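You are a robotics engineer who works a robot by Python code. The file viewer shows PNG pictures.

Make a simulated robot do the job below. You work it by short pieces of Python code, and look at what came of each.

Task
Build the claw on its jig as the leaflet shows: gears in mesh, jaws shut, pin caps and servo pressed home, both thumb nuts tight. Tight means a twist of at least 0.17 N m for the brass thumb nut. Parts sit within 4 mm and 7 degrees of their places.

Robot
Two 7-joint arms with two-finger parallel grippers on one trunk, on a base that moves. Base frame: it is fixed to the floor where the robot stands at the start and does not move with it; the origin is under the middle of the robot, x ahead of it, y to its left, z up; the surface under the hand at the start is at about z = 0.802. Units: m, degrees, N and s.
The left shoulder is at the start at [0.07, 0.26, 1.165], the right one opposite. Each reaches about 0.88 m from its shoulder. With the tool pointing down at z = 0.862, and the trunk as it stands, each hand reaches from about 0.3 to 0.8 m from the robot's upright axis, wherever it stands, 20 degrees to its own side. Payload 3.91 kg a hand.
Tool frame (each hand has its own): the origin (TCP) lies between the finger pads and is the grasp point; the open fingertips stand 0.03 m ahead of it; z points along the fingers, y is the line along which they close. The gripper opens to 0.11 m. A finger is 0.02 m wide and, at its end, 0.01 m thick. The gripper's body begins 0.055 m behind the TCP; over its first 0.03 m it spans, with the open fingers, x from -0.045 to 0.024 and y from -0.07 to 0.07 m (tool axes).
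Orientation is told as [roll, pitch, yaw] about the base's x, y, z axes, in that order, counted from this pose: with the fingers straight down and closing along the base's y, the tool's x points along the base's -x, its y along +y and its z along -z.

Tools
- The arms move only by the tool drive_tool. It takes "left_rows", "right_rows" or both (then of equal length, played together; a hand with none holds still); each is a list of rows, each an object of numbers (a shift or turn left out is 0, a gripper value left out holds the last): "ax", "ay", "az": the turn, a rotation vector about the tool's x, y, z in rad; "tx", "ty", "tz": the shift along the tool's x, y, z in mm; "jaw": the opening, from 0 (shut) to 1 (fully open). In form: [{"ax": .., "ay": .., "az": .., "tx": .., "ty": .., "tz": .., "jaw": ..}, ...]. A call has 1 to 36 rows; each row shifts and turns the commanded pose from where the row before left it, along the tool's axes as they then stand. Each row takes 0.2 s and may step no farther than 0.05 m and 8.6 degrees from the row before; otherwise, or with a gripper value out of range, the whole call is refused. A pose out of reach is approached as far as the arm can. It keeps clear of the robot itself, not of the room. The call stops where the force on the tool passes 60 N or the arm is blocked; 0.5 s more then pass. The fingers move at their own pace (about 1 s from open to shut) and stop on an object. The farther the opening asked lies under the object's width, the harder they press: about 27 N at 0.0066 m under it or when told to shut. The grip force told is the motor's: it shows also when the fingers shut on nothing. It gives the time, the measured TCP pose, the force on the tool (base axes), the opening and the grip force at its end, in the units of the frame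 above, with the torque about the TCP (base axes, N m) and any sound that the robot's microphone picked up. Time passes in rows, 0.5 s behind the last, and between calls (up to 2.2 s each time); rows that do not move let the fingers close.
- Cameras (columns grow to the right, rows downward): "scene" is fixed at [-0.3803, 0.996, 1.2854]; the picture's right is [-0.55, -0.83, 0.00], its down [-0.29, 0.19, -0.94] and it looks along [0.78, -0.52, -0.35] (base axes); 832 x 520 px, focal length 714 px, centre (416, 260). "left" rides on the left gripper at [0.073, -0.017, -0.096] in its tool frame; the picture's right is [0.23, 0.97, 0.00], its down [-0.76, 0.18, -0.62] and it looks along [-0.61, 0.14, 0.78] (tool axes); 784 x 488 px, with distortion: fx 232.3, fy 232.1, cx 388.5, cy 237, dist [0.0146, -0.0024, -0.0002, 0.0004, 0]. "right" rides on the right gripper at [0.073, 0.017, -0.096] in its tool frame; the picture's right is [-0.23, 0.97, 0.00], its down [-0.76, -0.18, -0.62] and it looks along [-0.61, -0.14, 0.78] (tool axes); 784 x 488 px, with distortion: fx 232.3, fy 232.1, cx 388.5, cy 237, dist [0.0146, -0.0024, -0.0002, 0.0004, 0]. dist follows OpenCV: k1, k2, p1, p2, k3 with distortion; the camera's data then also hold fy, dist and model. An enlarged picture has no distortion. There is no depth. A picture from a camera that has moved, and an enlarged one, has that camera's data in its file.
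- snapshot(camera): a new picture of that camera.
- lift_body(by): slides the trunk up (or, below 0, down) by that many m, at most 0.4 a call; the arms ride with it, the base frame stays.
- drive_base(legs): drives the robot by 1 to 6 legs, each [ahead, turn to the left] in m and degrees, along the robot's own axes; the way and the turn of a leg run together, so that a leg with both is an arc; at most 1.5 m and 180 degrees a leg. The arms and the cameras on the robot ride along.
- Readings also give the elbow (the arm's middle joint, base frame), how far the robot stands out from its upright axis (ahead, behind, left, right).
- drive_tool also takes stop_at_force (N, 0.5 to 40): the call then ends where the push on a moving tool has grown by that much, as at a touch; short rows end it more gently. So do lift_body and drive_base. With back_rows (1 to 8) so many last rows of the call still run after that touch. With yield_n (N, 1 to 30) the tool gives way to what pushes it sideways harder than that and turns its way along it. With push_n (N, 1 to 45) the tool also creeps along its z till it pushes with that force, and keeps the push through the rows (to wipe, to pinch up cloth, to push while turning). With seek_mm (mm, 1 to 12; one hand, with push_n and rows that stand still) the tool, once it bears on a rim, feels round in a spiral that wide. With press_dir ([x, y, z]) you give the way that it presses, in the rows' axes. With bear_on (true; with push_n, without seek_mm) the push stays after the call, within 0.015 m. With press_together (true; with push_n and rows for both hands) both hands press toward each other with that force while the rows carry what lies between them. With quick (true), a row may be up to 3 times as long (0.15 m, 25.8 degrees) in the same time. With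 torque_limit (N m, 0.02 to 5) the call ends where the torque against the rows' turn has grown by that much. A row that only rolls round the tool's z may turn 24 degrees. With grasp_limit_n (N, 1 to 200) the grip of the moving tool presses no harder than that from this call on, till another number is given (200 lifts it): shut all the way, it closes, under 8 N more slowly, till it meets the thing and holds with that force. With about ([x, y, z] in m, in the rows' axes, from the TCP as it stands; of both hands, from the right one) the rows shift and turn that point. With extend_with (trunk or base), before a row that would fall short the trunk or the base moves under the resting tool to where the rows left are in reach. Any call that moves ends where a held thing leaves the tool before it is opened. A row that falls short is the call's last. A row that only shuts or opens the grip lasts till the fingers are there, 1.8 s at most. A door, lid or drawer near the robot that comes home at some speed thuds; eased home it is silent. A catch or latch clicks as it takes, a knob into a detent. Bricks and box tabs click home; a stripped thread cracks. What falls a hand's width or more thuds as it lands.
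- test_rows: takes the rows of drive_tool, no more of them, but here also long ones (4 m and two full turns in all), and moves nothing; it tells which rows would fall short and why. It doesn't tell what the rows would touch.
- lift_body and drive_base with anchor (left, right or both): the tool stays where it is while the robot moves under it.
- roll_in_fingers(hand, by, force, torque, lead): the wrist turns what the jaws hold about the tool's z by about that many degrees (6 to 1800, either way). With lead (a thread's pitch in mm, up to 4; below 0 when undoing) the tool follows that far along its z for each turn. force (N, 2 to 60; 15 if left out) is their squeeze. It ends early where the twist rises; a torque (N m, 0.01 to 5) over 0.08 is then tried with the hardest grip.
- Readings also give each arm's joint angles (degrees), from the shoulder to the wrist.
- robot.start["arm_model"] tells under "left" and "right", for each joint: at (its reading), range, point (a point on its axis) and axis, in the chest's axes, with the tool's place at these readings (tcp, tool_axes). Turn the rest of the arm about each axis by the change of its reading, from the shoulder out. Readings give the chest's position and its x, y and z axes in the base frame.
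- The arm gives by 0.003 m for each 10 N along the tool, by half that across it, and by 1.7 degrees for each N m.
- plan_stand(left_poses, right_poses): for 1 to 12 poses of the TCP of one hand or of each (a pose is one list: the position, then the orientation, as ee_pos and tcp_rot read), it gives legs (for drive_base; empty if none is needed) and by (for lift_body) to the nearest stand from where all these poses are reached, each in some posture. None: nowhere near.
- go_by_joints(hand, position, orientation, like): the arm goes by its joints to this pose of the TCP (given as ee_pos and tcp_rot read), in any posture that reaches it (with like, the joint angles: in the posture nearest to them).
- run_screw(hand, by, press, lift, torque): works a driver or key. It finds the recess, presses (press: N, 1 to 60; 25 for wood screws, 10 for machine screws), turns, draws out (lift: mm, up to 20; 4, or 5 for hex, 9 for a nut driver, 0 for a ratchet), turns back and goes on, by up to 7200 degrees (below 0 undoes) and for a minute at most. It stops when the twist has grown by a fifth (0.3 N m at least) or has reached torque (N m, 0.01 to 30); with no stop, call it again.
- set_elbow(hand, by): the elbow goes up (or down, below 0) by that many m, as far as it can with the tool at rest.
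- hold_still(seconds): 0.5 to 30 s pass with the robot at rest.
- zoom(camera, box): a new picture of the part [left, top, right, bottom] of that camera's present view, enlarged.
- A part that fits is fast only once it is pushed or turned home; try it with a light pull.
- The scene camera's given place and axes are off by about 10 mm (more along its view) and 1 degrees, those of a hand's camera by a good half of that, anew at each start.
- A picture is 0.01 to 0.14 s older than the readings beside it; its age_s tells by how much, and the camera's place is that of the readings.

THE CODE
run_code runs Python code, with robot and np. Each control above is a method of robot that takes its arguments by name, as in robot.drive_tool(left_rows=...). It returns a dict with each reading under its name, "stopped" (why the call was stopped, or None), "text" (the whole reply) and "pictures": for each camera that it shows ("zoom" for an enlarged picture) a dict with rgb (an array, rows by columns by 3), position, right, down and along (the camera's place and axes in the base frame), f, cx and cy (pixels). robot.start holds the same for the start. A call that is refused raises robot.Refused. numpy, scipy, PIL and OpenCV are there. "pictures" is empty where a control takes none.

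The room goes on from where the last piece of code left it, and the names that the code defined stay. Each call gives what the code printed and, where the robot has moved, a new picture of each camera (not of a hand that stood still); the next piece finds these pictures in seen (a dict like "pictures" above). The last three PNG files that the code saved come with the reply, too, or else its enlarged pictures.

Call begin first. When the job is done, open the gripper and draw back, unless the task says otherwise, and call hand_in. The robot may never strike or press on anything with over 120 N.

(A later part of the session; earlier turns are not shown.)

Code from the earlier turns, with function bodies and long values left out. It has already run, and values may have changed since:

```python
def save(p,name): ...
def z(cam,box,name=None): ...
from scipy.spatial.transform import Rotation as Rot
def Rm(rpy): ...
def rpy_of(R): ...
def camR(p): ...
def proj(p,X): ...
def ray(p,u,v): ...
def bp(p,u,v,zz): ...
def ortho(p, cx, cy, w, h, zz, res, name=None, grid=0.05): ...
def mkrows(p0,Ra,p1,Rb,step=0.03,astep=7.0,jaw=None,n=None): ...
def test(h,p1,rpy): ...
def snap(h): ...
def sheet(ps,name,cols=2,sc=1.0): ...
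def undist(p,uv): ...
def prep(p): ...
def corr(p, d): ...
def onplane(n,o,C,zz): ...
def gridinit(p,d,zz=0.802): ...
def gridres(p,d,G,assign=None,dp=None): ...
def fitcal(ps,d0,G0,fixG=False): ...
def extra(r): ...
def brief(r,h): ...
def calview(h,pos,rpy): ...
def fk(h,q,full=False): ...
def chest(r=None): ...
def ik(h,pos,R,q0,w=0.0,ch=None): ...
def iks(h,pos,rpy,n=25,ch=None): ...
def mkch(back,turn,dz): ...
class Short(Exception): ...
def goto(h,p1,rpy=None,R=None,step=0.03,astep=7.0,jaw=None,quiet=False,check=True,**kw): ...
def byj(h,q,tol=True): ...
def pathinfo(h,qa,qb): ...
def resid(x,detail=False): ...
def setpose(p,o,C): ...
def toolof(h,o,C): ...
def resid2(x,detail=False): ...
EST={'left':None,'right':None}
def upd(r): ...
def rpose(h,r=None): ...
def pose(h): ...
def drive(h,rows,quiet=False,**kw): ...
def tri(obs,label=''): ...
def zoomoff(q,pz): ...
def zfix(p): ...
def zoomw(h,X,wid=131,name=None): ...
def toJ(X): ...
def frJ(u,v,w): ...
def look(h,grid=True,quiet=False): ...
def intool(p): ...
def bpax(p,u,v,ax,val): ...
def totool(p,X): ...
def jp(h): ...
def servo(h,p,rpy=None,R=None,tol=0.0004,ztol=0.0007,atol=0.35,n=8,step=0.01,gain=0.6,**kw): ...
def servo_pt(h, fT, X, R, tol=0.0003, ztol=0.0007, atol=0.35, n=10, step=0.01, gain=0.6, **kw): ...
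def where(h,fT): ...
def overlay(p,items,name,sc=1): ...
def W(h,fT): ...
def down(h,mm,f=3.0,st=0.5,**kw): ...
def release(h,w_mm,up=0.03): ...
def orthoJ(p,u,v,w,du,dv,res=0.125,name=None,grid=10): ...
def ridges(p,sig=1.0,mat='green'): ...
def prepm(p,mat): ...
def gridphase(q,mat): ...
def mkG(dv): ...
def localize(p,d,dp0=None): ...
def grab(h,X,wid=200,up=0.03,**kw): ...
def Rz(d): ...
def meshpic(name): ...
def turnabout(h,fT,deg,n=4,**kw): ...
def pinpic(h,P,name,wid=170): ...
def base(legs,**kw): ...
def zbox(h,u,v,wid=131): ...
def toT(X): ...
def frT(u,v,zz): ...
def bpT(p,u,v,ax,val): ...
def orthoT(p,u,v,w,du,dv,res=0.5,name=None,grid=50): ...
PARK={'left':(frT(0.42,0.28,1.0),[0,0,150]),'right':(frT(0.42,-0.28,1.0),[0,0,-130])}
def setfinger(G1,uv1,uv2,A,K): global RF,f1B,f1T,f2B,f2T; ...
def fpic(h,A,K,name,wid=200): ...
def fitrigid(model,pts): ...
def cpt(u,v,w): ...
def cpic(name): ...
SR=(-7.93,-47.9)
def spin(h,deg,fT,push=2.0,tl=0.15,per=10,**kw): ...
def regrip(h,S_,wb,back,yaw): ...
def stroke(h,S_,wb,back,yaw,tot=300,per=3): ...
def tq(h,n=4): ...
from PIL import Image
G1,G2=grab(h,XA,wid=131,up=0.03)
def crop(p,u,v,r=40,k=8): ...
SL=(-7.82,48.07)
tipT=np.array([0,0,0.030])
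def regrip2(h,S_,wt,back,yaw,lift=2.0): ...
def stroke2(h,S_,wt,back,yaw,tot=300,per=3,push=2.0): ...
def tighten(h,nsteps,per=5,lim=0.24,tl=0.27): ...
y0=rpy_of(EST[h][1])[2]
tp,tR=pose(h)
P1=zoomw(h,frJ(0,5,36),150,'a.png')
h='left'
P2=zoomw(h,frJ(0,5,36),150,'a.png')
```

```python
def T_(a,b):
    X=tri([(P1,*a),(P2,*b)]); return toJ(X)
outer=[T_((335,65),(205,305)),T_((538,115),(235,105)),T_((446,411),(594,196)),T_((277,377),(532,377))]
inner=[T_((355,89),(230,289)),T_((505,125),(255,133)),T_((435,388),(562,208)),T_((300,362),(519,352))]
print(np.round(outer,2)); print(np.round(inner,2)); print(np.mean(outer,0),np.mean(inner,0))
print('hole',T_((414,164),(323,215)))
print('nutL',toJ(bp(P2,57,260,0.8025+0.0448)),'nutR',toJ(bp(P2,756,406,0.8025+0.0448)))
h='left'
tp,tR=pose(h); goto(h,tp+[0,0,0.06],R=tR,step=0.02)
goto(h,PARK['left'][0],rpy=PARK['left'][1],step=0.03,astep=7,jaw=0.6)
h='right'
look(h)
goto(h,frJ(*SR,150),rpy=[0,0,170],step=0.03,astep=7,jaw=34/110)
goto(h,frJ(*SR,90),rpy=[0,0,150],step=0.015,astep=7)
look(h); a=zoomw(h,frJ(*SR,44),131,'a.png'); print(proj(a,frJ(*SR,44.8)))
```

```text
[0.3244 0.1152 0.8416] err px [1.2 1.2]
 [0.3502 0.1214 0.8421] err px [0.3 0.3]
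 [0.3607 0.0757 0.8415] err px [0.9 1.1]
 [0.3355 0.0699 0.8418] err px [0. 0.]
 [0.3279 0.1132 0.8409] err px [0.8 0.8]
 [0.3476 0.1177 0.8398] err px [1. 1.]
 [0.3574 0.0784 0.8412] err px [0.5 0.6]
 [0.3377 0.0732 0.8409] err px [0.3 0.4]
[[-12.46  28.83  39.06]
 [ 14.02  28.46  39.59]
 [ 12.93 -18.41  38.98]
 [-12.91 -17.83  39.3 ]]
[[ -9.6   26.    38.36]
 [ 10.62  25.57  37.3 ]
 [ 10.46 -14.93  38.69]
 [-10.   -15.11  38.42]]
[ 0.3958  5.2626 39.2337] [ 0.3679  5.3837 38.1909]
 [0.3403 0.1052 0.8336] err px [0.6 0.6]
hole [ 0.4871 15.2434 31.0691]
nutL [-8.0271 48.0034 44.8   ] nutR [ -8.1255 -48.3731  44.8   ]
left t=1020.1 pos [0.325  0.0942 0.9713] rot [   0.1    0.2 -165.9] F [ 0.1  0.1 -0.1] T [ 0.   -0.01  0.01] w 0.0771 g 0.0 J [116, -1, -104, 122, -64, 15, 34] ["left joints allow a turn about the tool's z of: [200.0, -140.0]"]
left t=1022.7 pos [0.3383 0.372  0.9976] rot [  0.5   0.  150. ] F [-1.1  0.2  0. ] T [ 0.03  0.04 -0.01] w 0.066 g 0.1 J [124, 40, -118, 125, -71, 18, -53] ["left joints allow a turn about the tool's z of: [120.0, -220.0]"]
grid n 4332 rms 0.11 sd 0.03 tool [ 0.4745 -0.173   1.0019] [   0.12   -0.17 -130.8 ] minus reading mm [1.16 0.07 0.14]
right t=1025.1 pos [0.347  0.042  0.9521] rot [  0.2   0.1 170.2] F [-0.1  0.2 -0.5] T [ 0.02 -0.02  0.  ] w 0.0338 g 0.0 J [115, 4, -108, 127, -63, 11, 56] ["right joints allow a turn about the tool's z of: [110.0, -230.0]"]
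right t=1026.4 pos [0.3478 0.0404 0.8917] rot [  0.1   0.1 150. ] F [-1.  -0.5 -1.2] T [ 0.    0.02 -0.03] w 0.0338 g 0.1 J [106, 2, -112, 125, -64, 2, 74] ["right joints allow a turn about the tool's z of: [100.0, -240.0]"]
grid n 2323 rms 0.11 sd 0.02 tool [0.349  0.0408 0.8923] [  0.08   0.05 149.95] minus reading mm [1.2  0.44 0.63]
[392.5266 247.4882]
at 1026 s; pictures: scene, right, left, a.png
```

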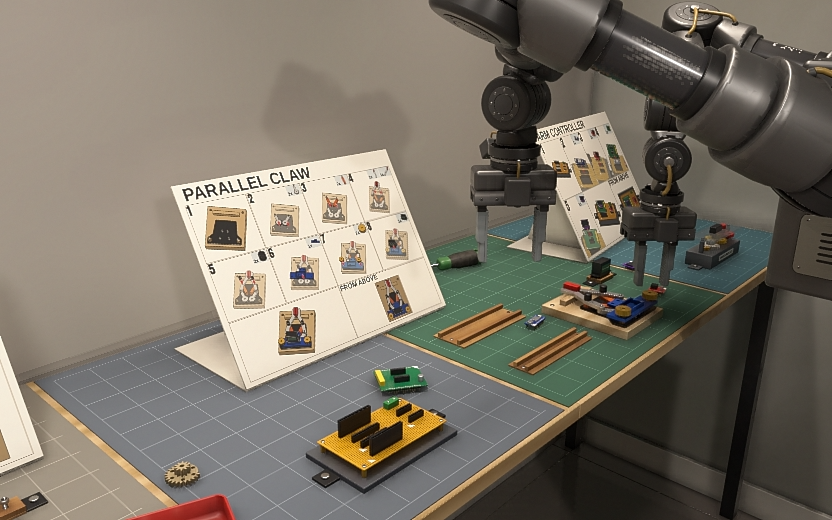

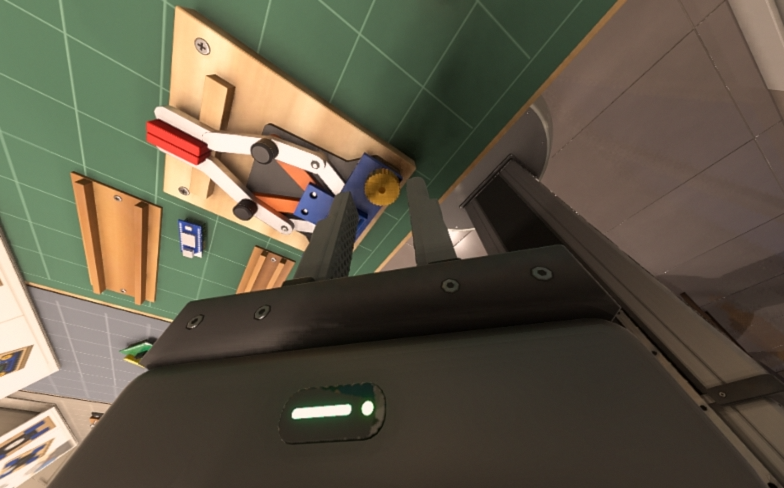

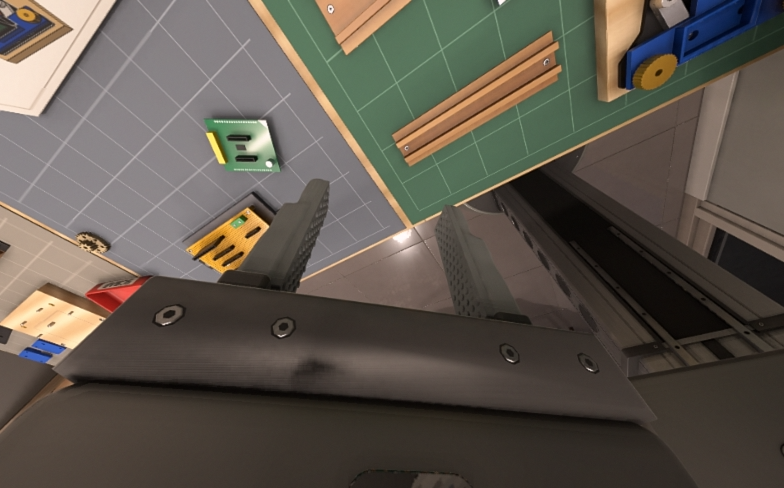

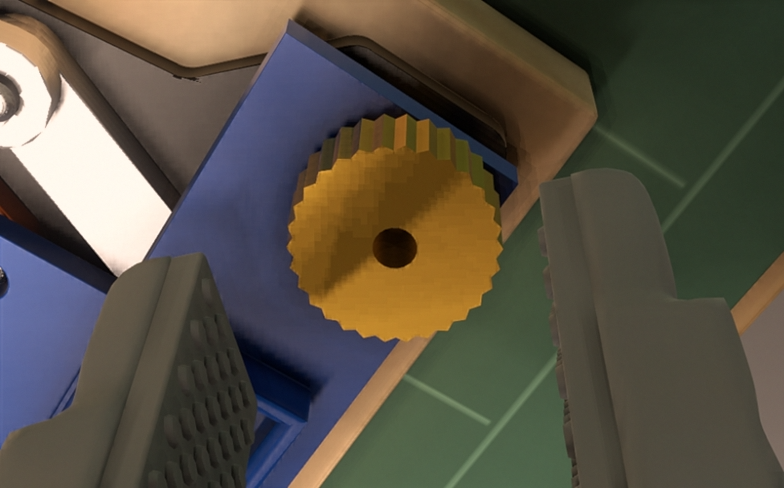

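```python
h='right'
SR=(-8.0,-48.0)
servo_pt(h,tipT,frJ(*SR,49),Rm([0,0,150]),tol=0.0006,ztol=0.001,n=4,step=0.005)
servo_pt(h,tipT,frJ(*SR,38.5),Rm([0,0,150]),tol=0.0004,ztol=0.0005,n=8,step=0.003)
drive(h,[dict(jaw=0.0),{}],quiet=True); look(h,quiet=True); print(where(h,tipT))
print(tq(h,2))
look(h,quiet=True); y0=rpy_of(EST[h][1])[2]
r=drive(h,[dict(az=float(np.radians(1.0)))]*14,about=[0,0,0.03],torque_limit=0.21)
look(h,quiet=True); print('turned',y0-rpy_of(EST[h][1])[2])
```

```text
servo_pt 4 err mm(J) [-0.01  0.85 -0.3 ] deg [-0.1  -0.01  0.06] F [-0.1, -0.5, -0.5]
servo_pt 2 err mm(J) [-0.11 -0.05 -0.05] deg [-0.1   0.01  0.07] F [-0.3, -0.7, 0.1]
[ -8.01 -47.98  38.36]
(array([-0.02 ,  0.015,  0.   ]), [0.1, -0.47, 0.17], 150.0)
right t=1035.7 pos [0.347  0.0419 0.8706] rot [ -0.1   0.  141.5] F [ 0.8 -1.1  0.2] T [-0.09  0.06 -0.07] w 0.0236 g 27.1 J [104, 1, -114, 123, -63, -1, 82] ["right joints allow a turn about the tool's z of: [90.0, -250.0]", 'stopped in row 10 (right hand): the torque grew by the amount asked; the commanded pose is now the measured one']
turned 8.495485958579792
at 1036 s; pictures: scene, right
```

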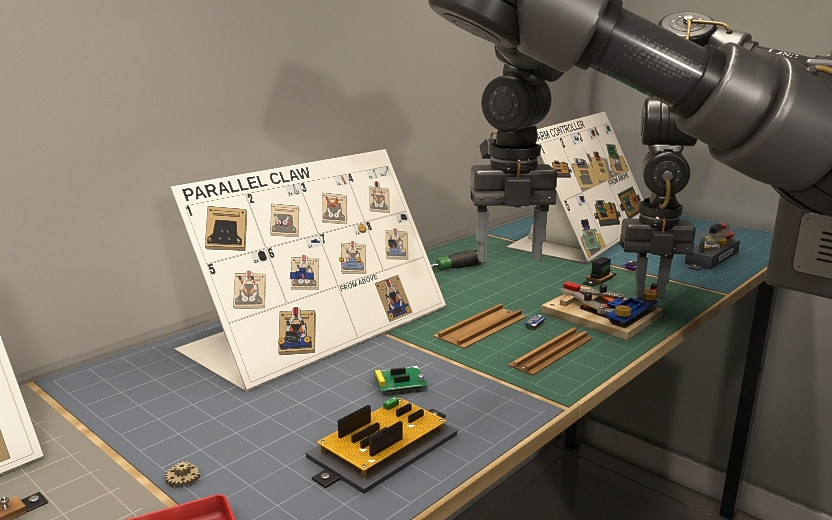

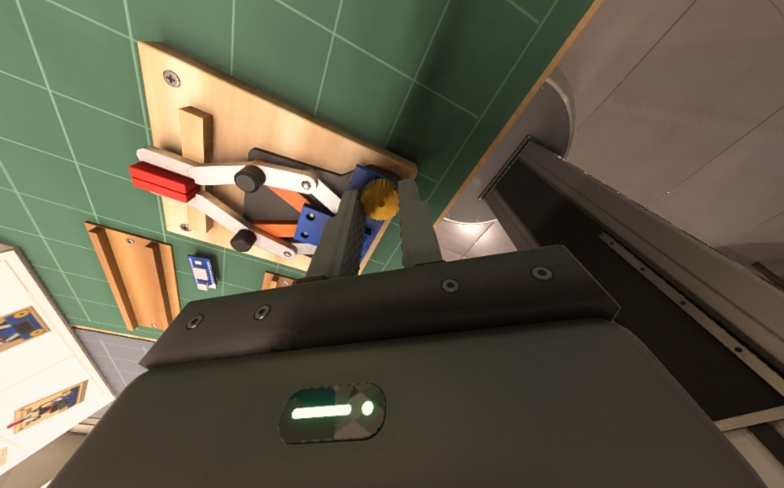

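```python
h='right'
a=zoomw(h,frJ(*SR,44),131,'a.png')
tighten(h,6,per=4,lim=0.255,tl=0.33)
b=zoomw(h,frJ(*SR,44),131,'b.png')
```

```text
0 None [0.02, 0.05, 0.28] [0.0, 0.1, 137.9] [-0.2, -0.3, 1.1] []
1 None [-0.03, -0.02, 0.24] [-0.1, 0.2, 134.0] [2.8, -0.5, 0.4] []
[ -8.23 -47.64  38.4 ] [ -0.1075   0.1695 134.0963]
at 1038 s; pictures: scene, right, a.png, b.png
```

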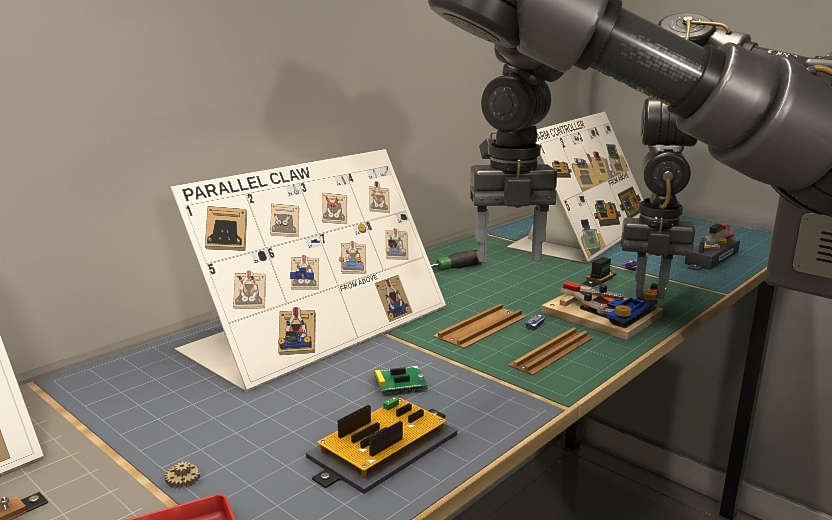

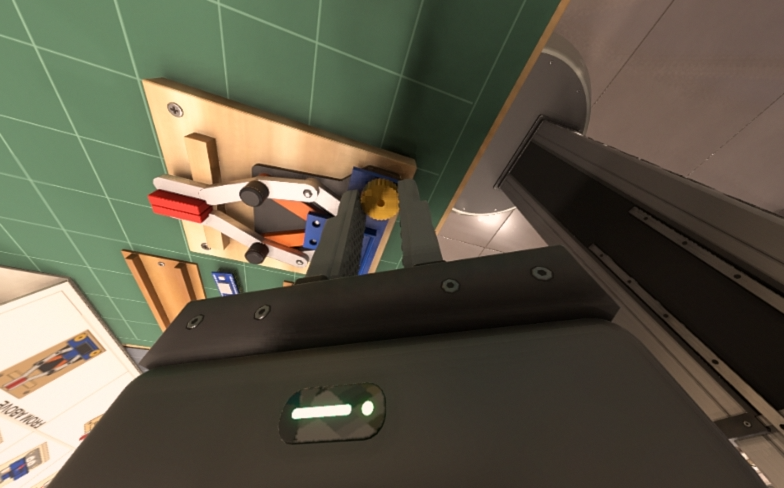

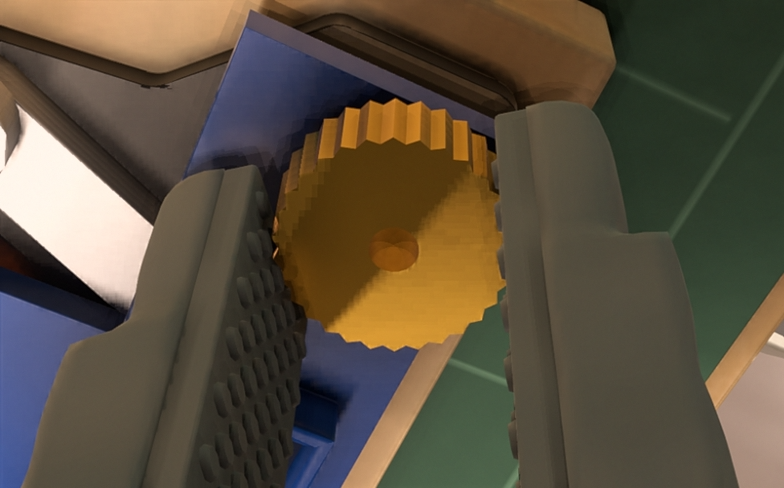

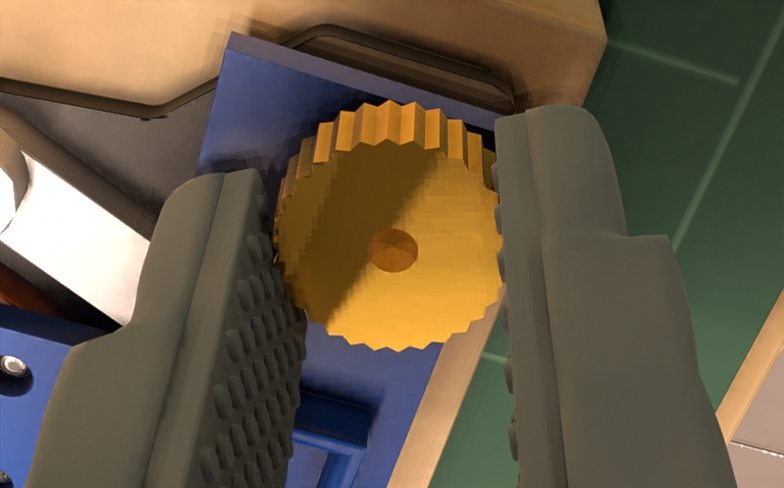

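```python
h='right'
robot.hold_still(seconds=1.0)
release(h,33,0.03)
goto(h,frJ(*SL,98),rpy=[0,0,125],step=0.015)
look(h)
servo_pt(h,tipT,frJ(*SL,49),Rm([0,0,125]),tol=0.0006,ztol=0.001,n=4,step=0.005)
a=zoomw(h,frJ(*SL,44),131,'a.png'); print(proj(a,frJ(*SL,44.8)))
servo_pt(h,tipT,frJ(*SL,38.5),Rm([0,0,125]),tol=0.0004,ztol=0.0005,n=8,step=0.003,stop_at_force=5)
drive(h,[dict(jaw=0.0),{}],quiet=True); look(h,quiet=True); print(where(h,tipT))
tighten(h,8,per=4,lim=0.245,tl=0.33)
b=zoomw(h,frJ(*SL,44),131,'b.png')
```

```text
right t=1042.5 pos [0.3453 0.0428 0.9001] rot [  0.    0.1 133.5] F [-0.5  0.2  0.5] T [0.02 0.01 0.02] w 0.0335 g 0.1 J [107, 2, -111, 125, -64, 3, 91] ["right joints allow a turn about the tool's z of: [80.0, -260.0]"]
right t=1044.5 pos [0.3224 0.1338 0.8997] rot [ -0.1   0.  125.1] F [-0.2  0.5  0.5] T [ 0.   -0.03 -0.01] w 0.0335 g 0.1 J [106, -11, -108, 110, -65, 8, 99] ["right joints allow a turn about the tool's z of: [70.0, -260.0]"]
grid n 1886 rms 0.14 sd 0.03 tool [0.3231 0.1348 0.9005] [  0.05  -0.06 125.18] minus reading mm [0.67 1.   0.8 ]
servo_pt 2 err mm(J) [-0.14  0.08 -0.21] deg [ 0.06  0.03 -0.27] F [0.6, 0.3, -0.3]
[394.5793 248.8543]
servo_pt 1 err mm(J) [-0.11  0.24 -0.42] deg [ 0.01  0.1  -0.25] F [0.2, -0.2, -0.4]
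[-7.99 48.43 37.94]
0 None [-0.01, 0.01, 0.08] [0.0, 0.0, 121.4] [-0.5, -0.8, -2.3] []
1 None [0.01, 0.02, 0.25] [0.1, -0.3, 117.4] [-2.7, 0.9, -0.5] []
2 None [-0.06, -0.07, 0.25] [-0.1, -0.1, 113.7] [-1.3, -0.9, 0.3] []
[-7.84 48.27 38.31] [ -0.0402  -0.1444 113.781 ]
at 1053 s; pictures: scene, right, a.png, b.png
```

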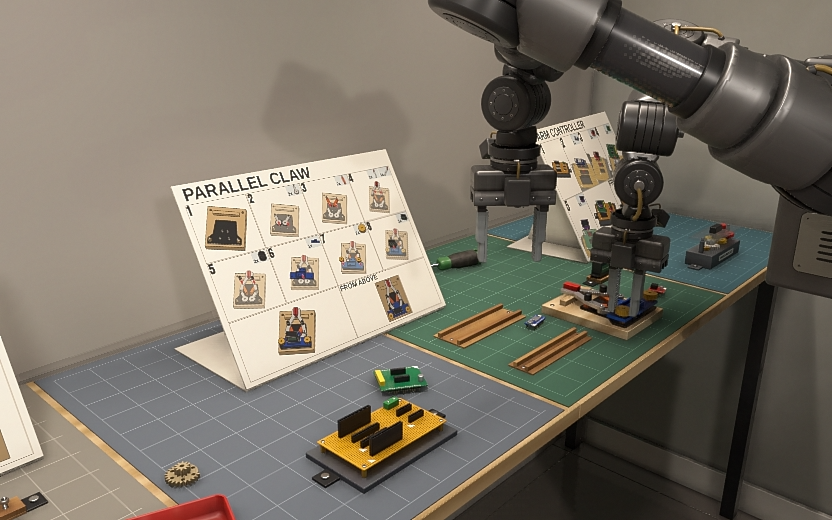

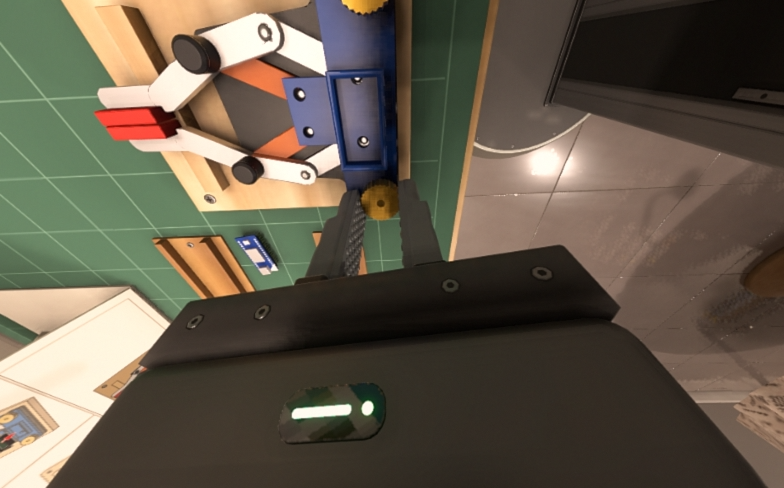

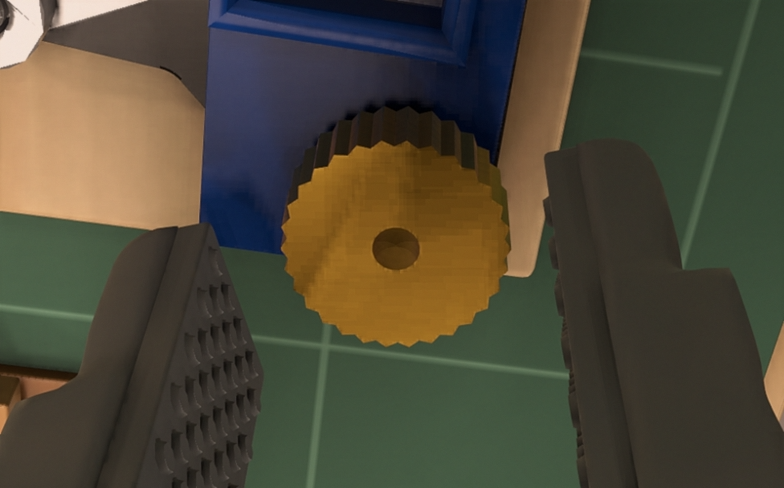

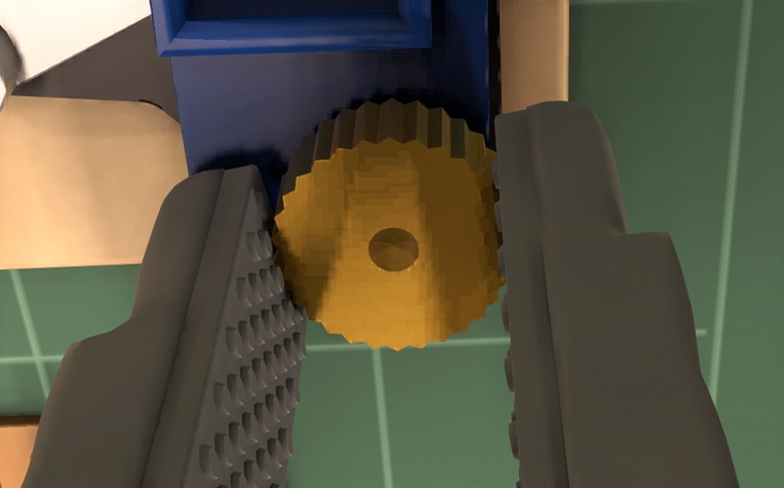

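```python
h='right'
robot.hold_still(seconds=1.0)
release(h,33,0.03)
goto(h,frJ(0,0,160),rpy=[0,0,190],step=0.02,astep=7,jaw=0.6)
XS=np.array([0.525,-0.035,0.85]); print(toT(XS))
goto(h,frT(0.47,-0.12,0.97),rpy=[0,0,284],step=0.02,astep=7)
goto(h,np.array([XS[0],XS[1],0.93]),rpy=[0,0,284],step=0.02,astep=7)
look(h); V1=zoomw(h,XS-[0,0,0.01],200,'a.png'); b=z('scene',[570,245,630,295],'b.png')
```

```text
right t=1056.6 pos [0.3231 0.1355 0.8993] rot [ -0.1   0.  113.2] F [-0.6 -0.6 -0.4] T [-0.03  0.04  0.  ] w 0.0334 g 0.0 J [105, -10, -107, 110, -67, 7, 111] ["right joints allow a turn about the tool's z of: [60.0, -270.0]"]
right t=1059.2 pos [0.3436 0.0902 0.9629] rot [  -0.1    0.  -170.2] F [ 0.1 -0.1  0.3] T [0.   0.03 0.  ] w 0.0666 g 0.1 J [116, -2, -107, 119, -61, 15, 35] ["right joints allow a turn about the tool's z of: [140.0, -210.0]"]
[ 0.5004 -0.1627  0.85  ]
right t=1062.5 pos [0.4829 0.0003 0.9709] rot [ -0.1  -0.1 -76. ] F [-0.1  0.4  0.3] T [-0.02  0.   -0.02] w 0.0666 g 0.0 J [122, 13, -125, 110, -55, 20, -86] ["right joints allow a turn about the tool's z of: [260.0, -90.0]"]
right t=1063.9 pos [ 0.526  -0.0363  0.9297] rot [ -0.1  -0.1 -76.2] F [0.2 0.  0.2] T [ 0.01  0.01 -0.02] w 0.0666 g 0.0 J [116, 17, -128, 104, -56, 17, -95] ["right joints allow a turn about the tool's z of: [270.0, -80.0]"]
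grid n 2905 rms 0.12 sd 0.03 tool [ 0.5267 -0.0352  0.9306] [ -0.09  -0.18 -76.17] minus reading mm [0.68 1.11 0.92]
at 1064 s; pictures: scene, right, a.png, b.png
```

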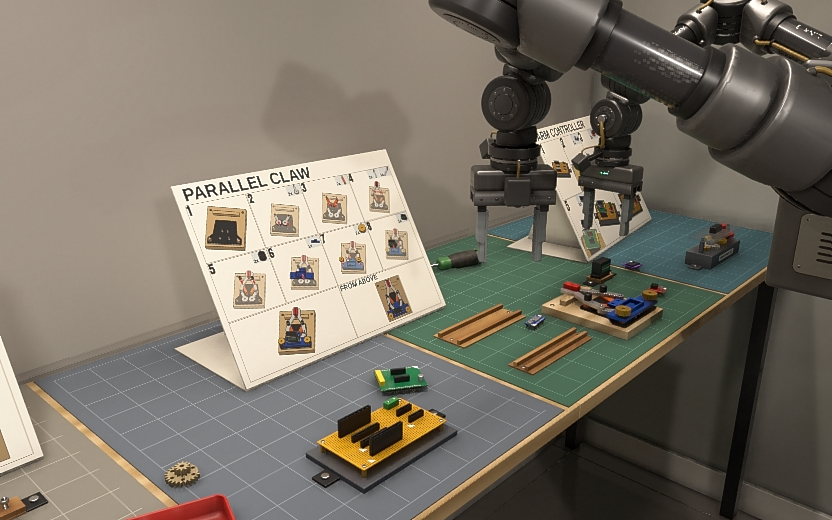

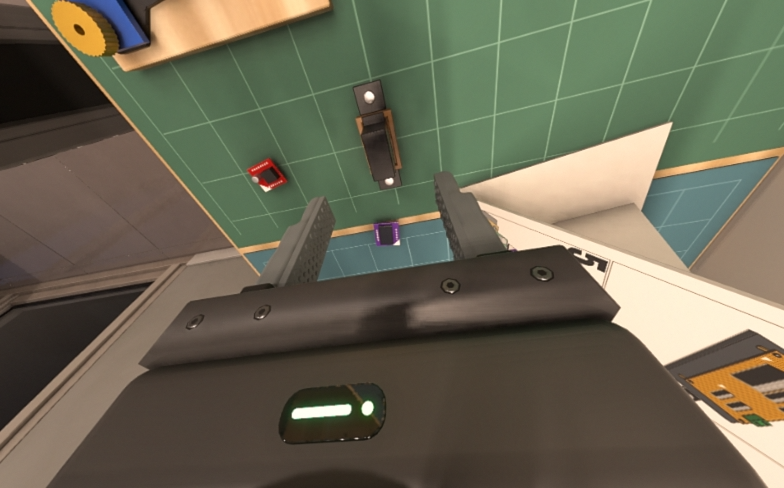

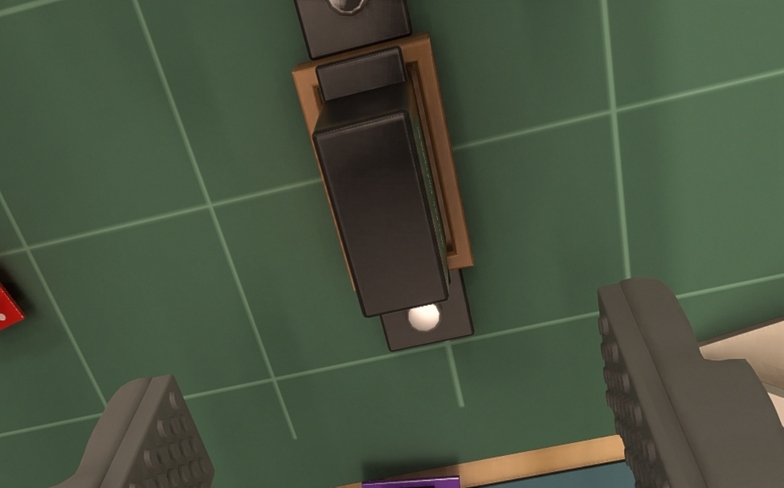

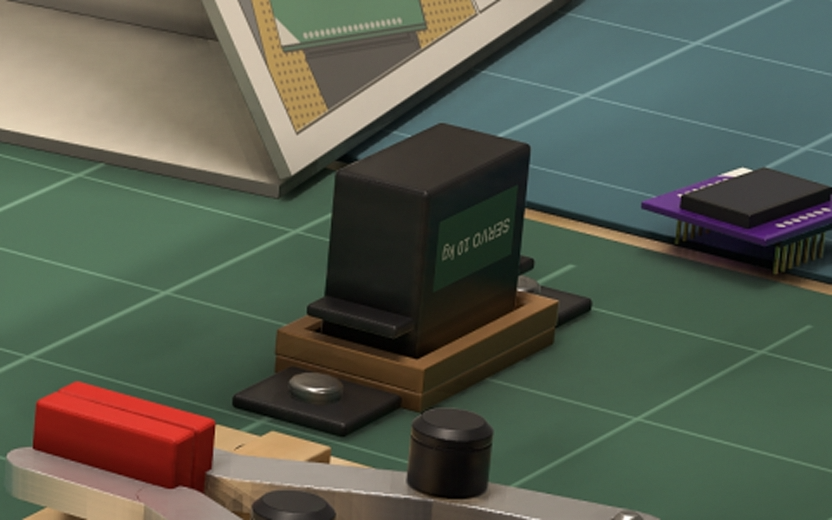

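```python
h='right'
goto(h,np.array([XS[0]-0.01,XS[1]+0.01,0.93]),rpy=[0,0,345],step=0.02,astep=7)
look(h); V2=zoomw(h,XS-[0,0,0.01],200,'a.png')
goto(h,np.array([XS[0]-0.025,XS[1]+0.01,0.93]),rpy=[0,0,215],step=0.02,astep=7)
look(h); V3=zoomw(h,XS-[0,0,0.01],200,'b.png')
def bright(p,name,g=0.55):
    Image.fromarray((255*(p['rgb']/255.)**g).astype(np.uint8)).save(name)
bright(V2,'a.png'); bright(V3,'b.png'); bright(V1,'c.png')
```

```text
right t=1066.1 pos [ 0.5148 -0.0247  0.9292] rot [  0.2  -0.2 -14.7] F [-0.8  0.2 -1. ] T [-0.01 -0.01 -0.01] w 0.0666 g 0.1 J [117, 15, -129, 106, -53, 16, -153] ["right joints allow a turn about the tool's z of: [330.0, -20.0]"]
grid n 5098 rms 0.12 sd 0.01 tool [ 0.5145 -0.0248  0.929 ] [  0.14  -0.19 -14.74] minus reading mm [-0.26 -0.06 -0.23]
right t=1070.3 pos [ 0.5011 -0.0268  0.9304] rot [  -0.3   -0.3 -145.6] F [-0.3 -0.3 -0.7] T [-0.01  0.01  0.01] w 0.0666 g 0.1 J [110, 20, -116, 108, -66, 13, -24] ["right joints allow a turn about the tool's z of: [200.0, -150.0]"]
grid n 4511 rms 0.14 sd 0.01 tool [ 0.501  -0.0265  0.9308] [  -0.13   -0.13 -145.47] minus reading mm [-0.13  0.3   0.4 ]
at 1070 s; pictures: scene, right, a.png, b.png, c.png
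```

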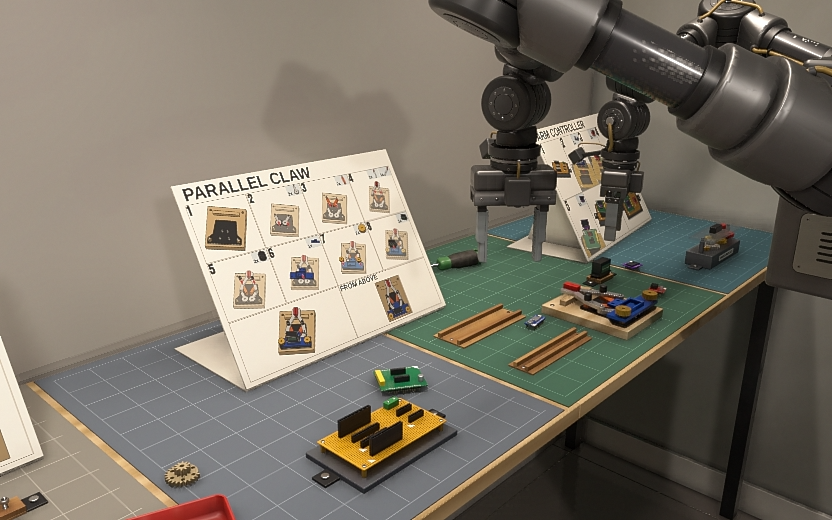

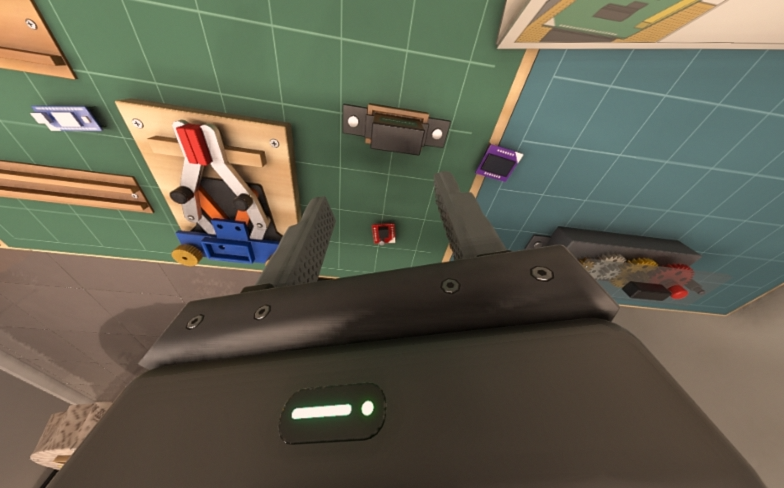

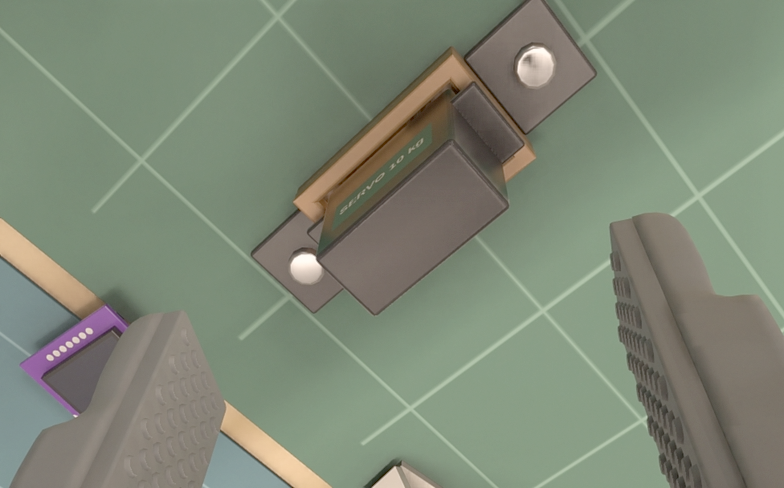

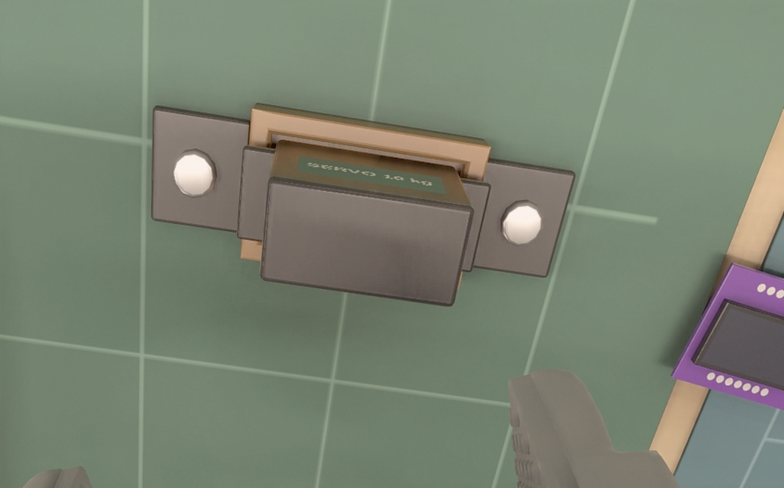

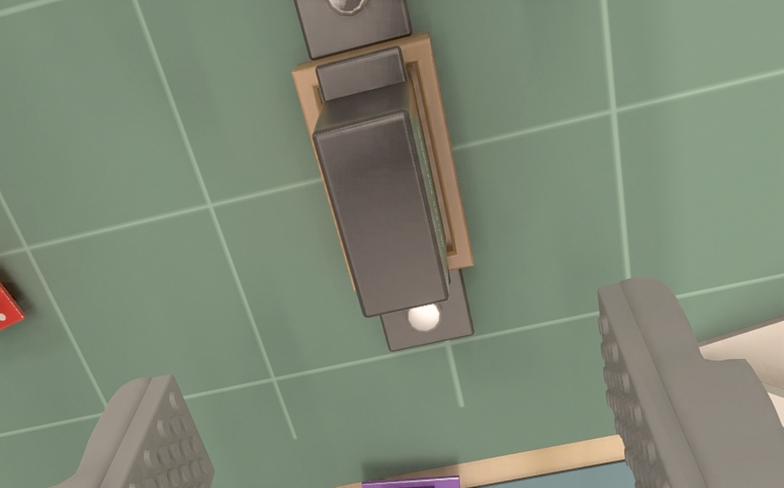

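```python
cs=[[(312,133),(451,139),(260,280)],[(409,110),(509,207),(269,177)],[(449,300),(376,315),(473,207)],[(364,318),(316,258),(454,306)]]
C=np.array([tri([(V1,*c[0]),(V2,*c[1]),(V3,*c[2])]) for c in cs])
CJ=np.array([toJ(c) for c in C]); print(np.round(CJ,2)); cS=C.mean(0); print(cS,toJ(cS))
ax=(C[0]+C[1]-C[2]-C[3])/2; wd=(C[1]+C[2]-C[0]-C[3])/2
print('len',np.linalg.norm(ax),'wid',np.linalg.norm(wd),'yaw long',np.degrees(np.arctan2(ax[1],ax[0])),'yaw wid',np.degrees(np.arctan2(wd[1],wd[0])))
# ears
e1=tri([(V1,317,66),(V2,472,82),(V3,238,238)]); e2=tri([(V1,401,47),(V2,526,143),(V3,244,146)]); print(toJ(e1),toJ(e2))
O=np.array(outer); I=np.array(inner)
for Q in (O,I):
    a_=(Q[0]+Q[1]-Q[2]-Q[3])/2; w_=(Q[1]+Q[2]-Q[0]-Q[3])/2; print(a_,w_,np.degrees(np.arctan2(a_[1],a_[0])),np.degrees(np.arctan2(w_[1],w_[0])))
```

```text
[ 0.5092 -0.0123  0.8431] err px [1.1 0.  1. ]
 [ 0.528  -0.0076  0.8427] err px [1.7 0.6 1.4]
 [ 0.5377 -0.046   0.8426] err px [1.1 1.3 0.4]
 [ 0.5191 -0.051   0.8425] err px [0.5 1.8 1.8]
[[ 135.2  -140.28   40.63]
 [ 154.51 -140.39   40.21]
 [ 154.45 -179.97   40.09]
 [ 135.23 -180.24   40.03]]
[ 0.5235 -0.0293  0.8427] [ 144.8457 -160.2196   40.238 ]
len 0.03976887757442745 wid 0.019266107580299483 yaw long 104.25217853302587 yaw wid 14.502614816293574
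 [ 0.508  -0.0058  0.8174] err px [2.5 0.8 1.9]
 [ 0.5259 -0.001   0.8175] err px [1.7 1.9 1.4]
[ 135.5905 -133.6467   14.904 ] [ 154.1499 -133.4812   15.0169]
[ 0.7692 46.7616  0.1839] [26.163  -0.4767  0.1028] 89.05761266391697 -1.04391875188301
[ 0.279  40.8105 -0.7214] [20.34   -0.1232 -0.3943] 89.60836716171427 -0.347080458864671
at 1070 s; pictures: none, as the robot has not moved
```

```python
h='right'
RS=Rm([0,0,284.33])
goto(h,np.array([cS[0],cS[1],0.90]),R=RS,step=0.015,astep=7,jaw=36/110)
look(h)
servo(h,[cS[0],cS[1],0.88],R=RS,tol=0.0005,ztol=0.001,step=0.006,n=4)
servo(h,[cS[0],cS[1],0.8525],R=RS,tol=0.0003,ztol=0.0007,step=0.004)
r=drive(h,[dict(jaw=0.0)]+[{}]*2); look(h); G1=zoomw(h,cS,170,'a.png')
tp,tR=pose(h)
r=goto(h,tp+[0,0,0.012],R=tR,step=0.0015,stop_at_force=10,check=False); look(h)
G2=zoomw(h,W(h,totool(G1,cS)),170,'b.png'); bright(G1,'a.png'); bright(G2,'b.png')
c=z('scene',[570,245,630,295],'c.png')
```

```text
right t=1072.7 pos [ 0.5238 -0.0299  0.898 ] rot [  0.3  -0.1 -75.3] F [-0.3  0.2  0.2] T [-0.01 -0.01  0.02] w 0.0363 g 0.1 J [110, 17, -125, 103, -58, 12, -97] ["right joints allow a turn about the tool's z of: [270.0, -80.0]"]
grid n 3082 rms 0.11 sd 0.02 tool [ 0.5242 -0.0285  0.899 ] [  0.28  -0.19 -75.23] minus reading mm [0.43 1.43 1.02]
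servo 4 err mm [ 0.03 -0.23 -0.78] deg [ 0.1   0.24 -0.16] F [-0.6, 0.5, 0.0] w 0.0363
servo 5 err mm [-0.17 -0.09  0.3 ] deg [ 0.08  0.22 -0.16] F [1.0, 0.4, 0.3] w 0.0363
right t=1080.5 pos [ 0.5234 -0.0289  0.8519] rot [ -0.1   0.  -75.6] F [-0.1  0.1  1.1] T [-0.03  0.    0.  ] w 0.0187 g 26.7 J [105, 16, -127, 100, -56, 8, -98] ["right joints allow a turn about the tool's z of: [270.0, -80.0]"]
grid n 3247 rms 0.12 sd 0.01 tool [ 0.5236 -0.029   0.8525] [ -0.06  -0.05 -75.62] minus reading mm [ 0.18 -0.1   0.6 ]
Traceback (most recent call last):
  File "code150", line 7, in <module>
    r=drive(h,[dict(jaw=0.0)]+[{}]*2); look(h); G1=zoomw(h,cS,170,'a.png')
                                                   ~~~~~^^^^^^^^^^^^^^^^^^
  File "code34", line 8, in zoomw
    if name: save(p,name)
             ~~~~^^^^^^^^
  File "code1", line 4, in save
    I.fromarray(p['rgb'].astype(np.uint8)).save(name)
    ^^^^^^^^^^^
AttributeError: 'numpy.ndarray' object has no attribute 'fromarray'
at 1081 s; pictures: scene, right, 1595_zoom.png
```

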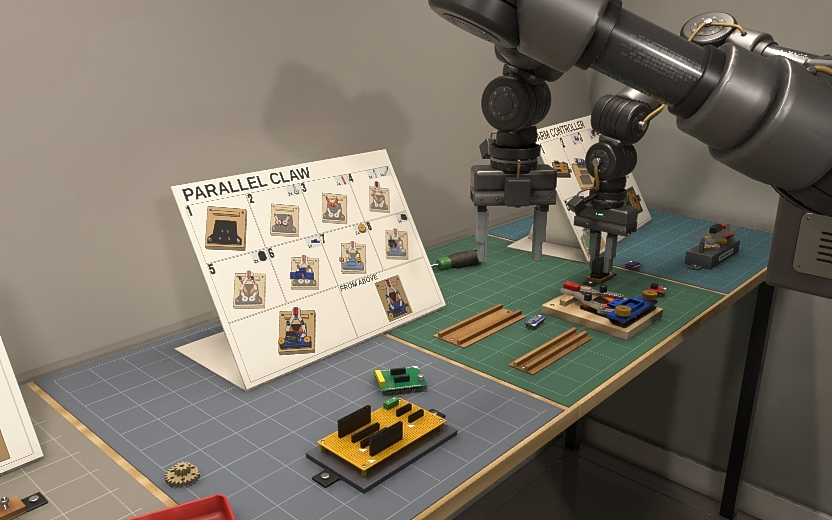

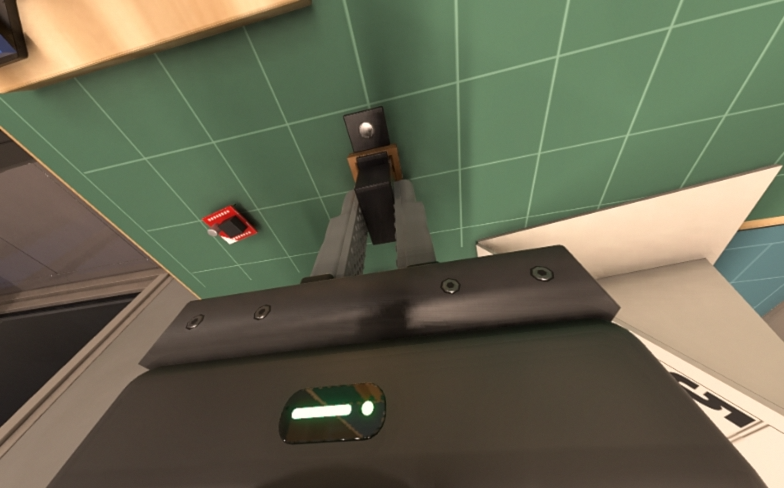

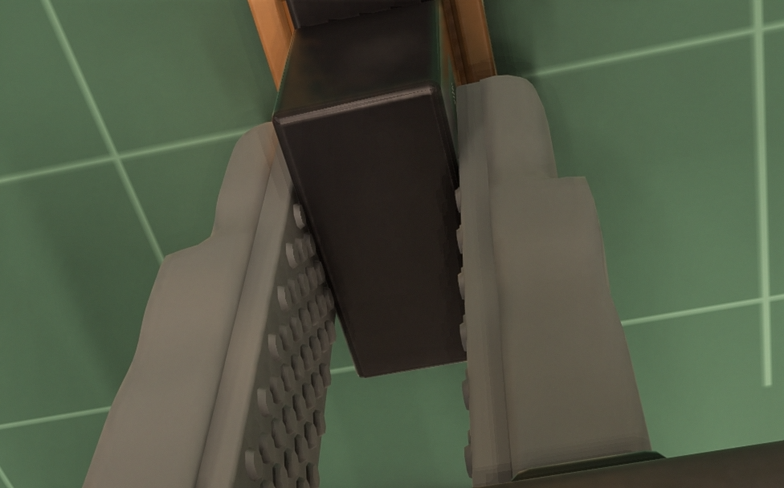

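```python
I=Image
import types,dis
for n,f in list(globals().items()):
    if isinstance(f,types.FunctionType) and f.__globals__ is globals():
        used=set()
        def walk(co):
            for ins in dis.get_instructions(co):
                if ins.opname=='LOAD_GLOBAL': used.add(ins.argval)
            for c_ in co.co_consts:
                if isinstance(c_,types.CodeType): walk(c_)
        walk(f.__code__)
        bad=used&{'O','C','Q','X','R','cs','ax','wd','e1','e2','CJ','o','ims','d','st','q','e','m','ch','qL','qR','XA','p1','p2','s1','s2','V1','V2','V3','P1','P2','RS','RP','RN','crop','tq','T_','outer','inner'}
        if bad: print(n,bad)
h='right'
look(h); G1=zoomw(h,cS-[0,0,0.012],200,'a.png')
tp,tR=pose(h)
r=goto(h,tp+[0,0,0.012],R=tR,step=0.0015,stop_at_force=10,check=False); look(h)
G2=zoomw(h,W(h,totool(G1,cS-[0,0,0.012])),200,'b.png'); bright(G1,'a.png'); bright(G2,'b.png')
c=z('scene',[570,245,630,295],'c.png')
```

```text
T_ {'P1', 'P2'}
grid n 3250 rms 0.12 sd 0.01 tool [ 0.5236 -0.029   0.8525] [ -0.06  -0.05 -75.62] minus reading mm [ 0.18 -0.1   0.6 ]
right t=1082.7 pos [ 0.5233 -0.0285  0.8651] rot [ -0.1   0.  -75.6] F [ 0.3  1.  -1. ] T [ 0.02 -0.01 -0.01] w 0.0187 g 27.0 J [106, 16, -127, 101, -56, 10, -97] ["right joints allow a turn about the tool's z of: [270.0, -80.0]"]
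grid n 3229 rms 0.12 sd 0.01 tool [ 0.5236 -0.0288  0.8645] [ -0.07  -0.03 -75.62] minus reading mm [ 0.3  -0.27 -0.58]
at 1083 s; pictures: scene, right, a.png, b.png, c.png
```

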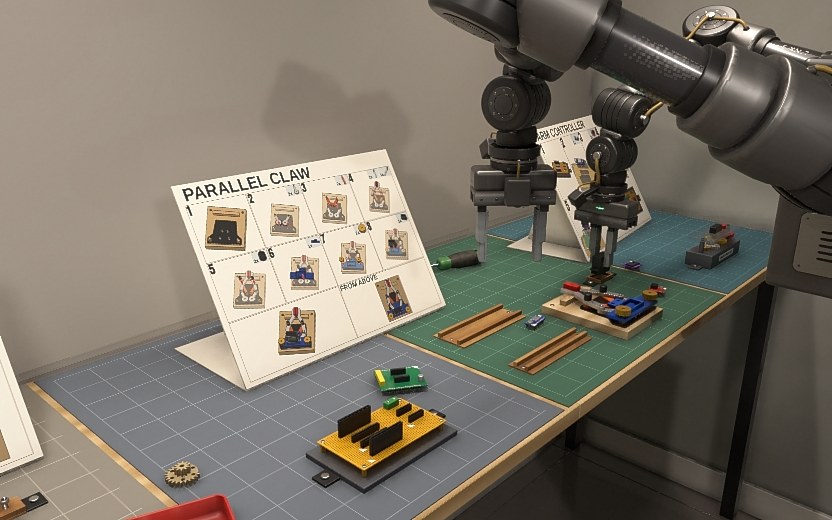

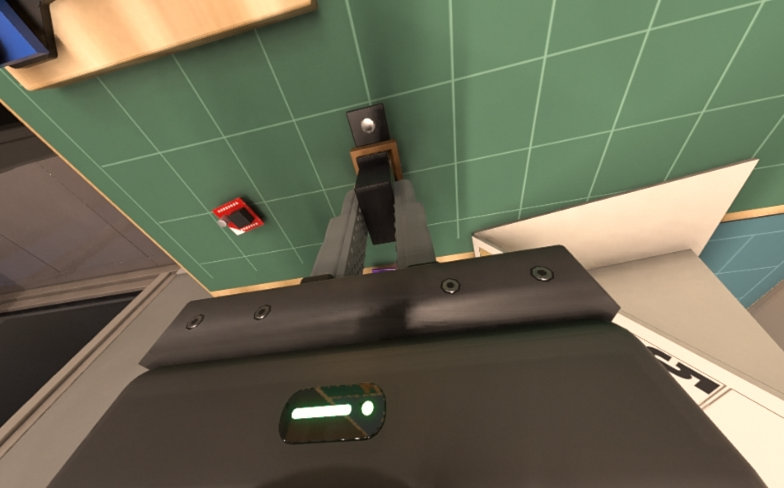

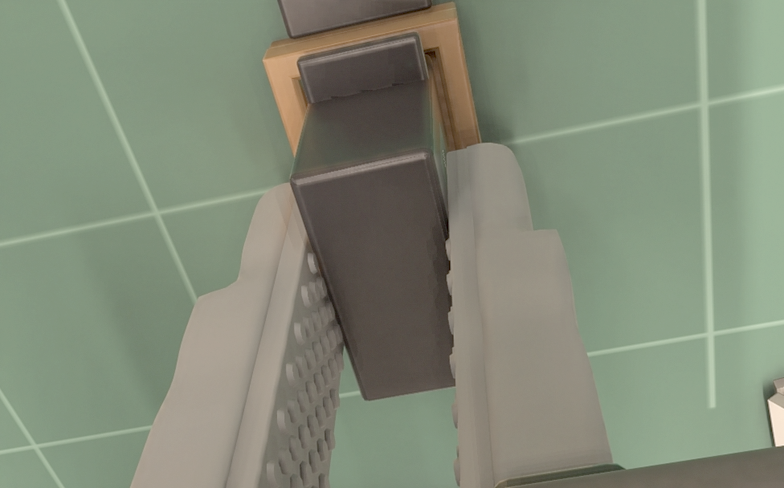

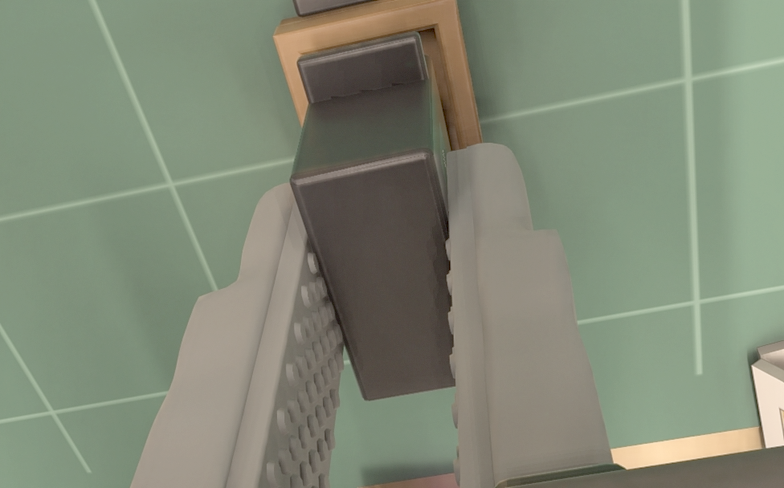

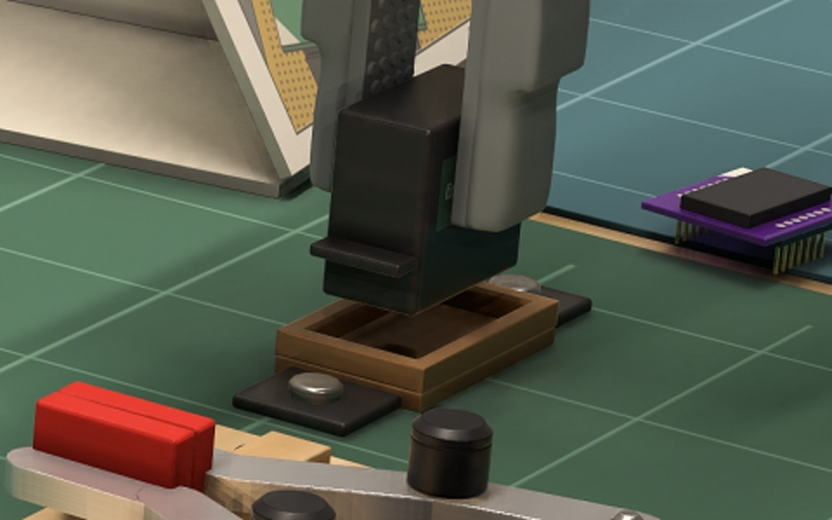

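```python
h='right'
fS=totool(G1,cS); print('top centre in tool',fS*1e3)
for i,cc in enumerate(C): print(np.round(proj(G1,cc),1))
tp,tR=pose(h)
goto(h,tp+[0,0,0.05],R=tR,step=0.008)
look(h); Hd=zoomw(h,np.array([cS[0],cS[1],0.806]),170,'a.png'); bright(Hd,'a.png')
goto(h,frT(0.47,-0.11,0.97),R=tR,step=0.02)
# tilt: bottom towards scene camera
dirc=np.array([-0.3803,0.996,0])-frT(0.47,-0.11,0); dirc/=np.linalg.norm(dirc)
axis=np.cross([0,0,-1],dirc); Rt=Rot.from_rotvec(axis*np.radians(38)).as_matrix()@tR
rows=mkrows(pose(h)[0],pose(h)[1],frT(0.47,-0.11,0.97),Rt,0.02,5,None)
print(robot.test_rows(right_rows=rows)['text'])
```

```text
top centre in tool [-0.2137 -0.1469  9.765 ]
[285.5 178.6]
[427.8 149.3]
[480.5 379.5]
[362.3 400.3]
right t=1084.5 pos [ 0.5228 -0.03    0.9135] rot [  0.    0.  -75.6] F [ 0.3  0.  -0.7] T [ 0.01 -0.01 -0.02] w 0.0187 g 26.9 J [112, 17, -125, 103, -58, 14, -96] ["right joints allow a turn about the tool's z of: [270.0, -80.0]"]
grid n 3037 rms 0.12 sd 0.02 tool [ 0.5232 -0.0289  0.9138] [ -0.02  -0.01 -75.6 ] minus reading mm [0.38 1.06 0.35]
right t=1085.8 pos [0.4848 0.009  0.9687] rot [ -0.1   0.  -75.6] F [-0.3 -0.6  0. ] T [0.01 0.02 0.  ] w 0.0187 g 26.8 J [117, 14, -118, 108, -62, 19, -88] ["right joints allow a turn about the tool's z of: [260.0, -90.0]"]
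every row is in reach
at 1086 s; pictures: scene, right, a.png
```

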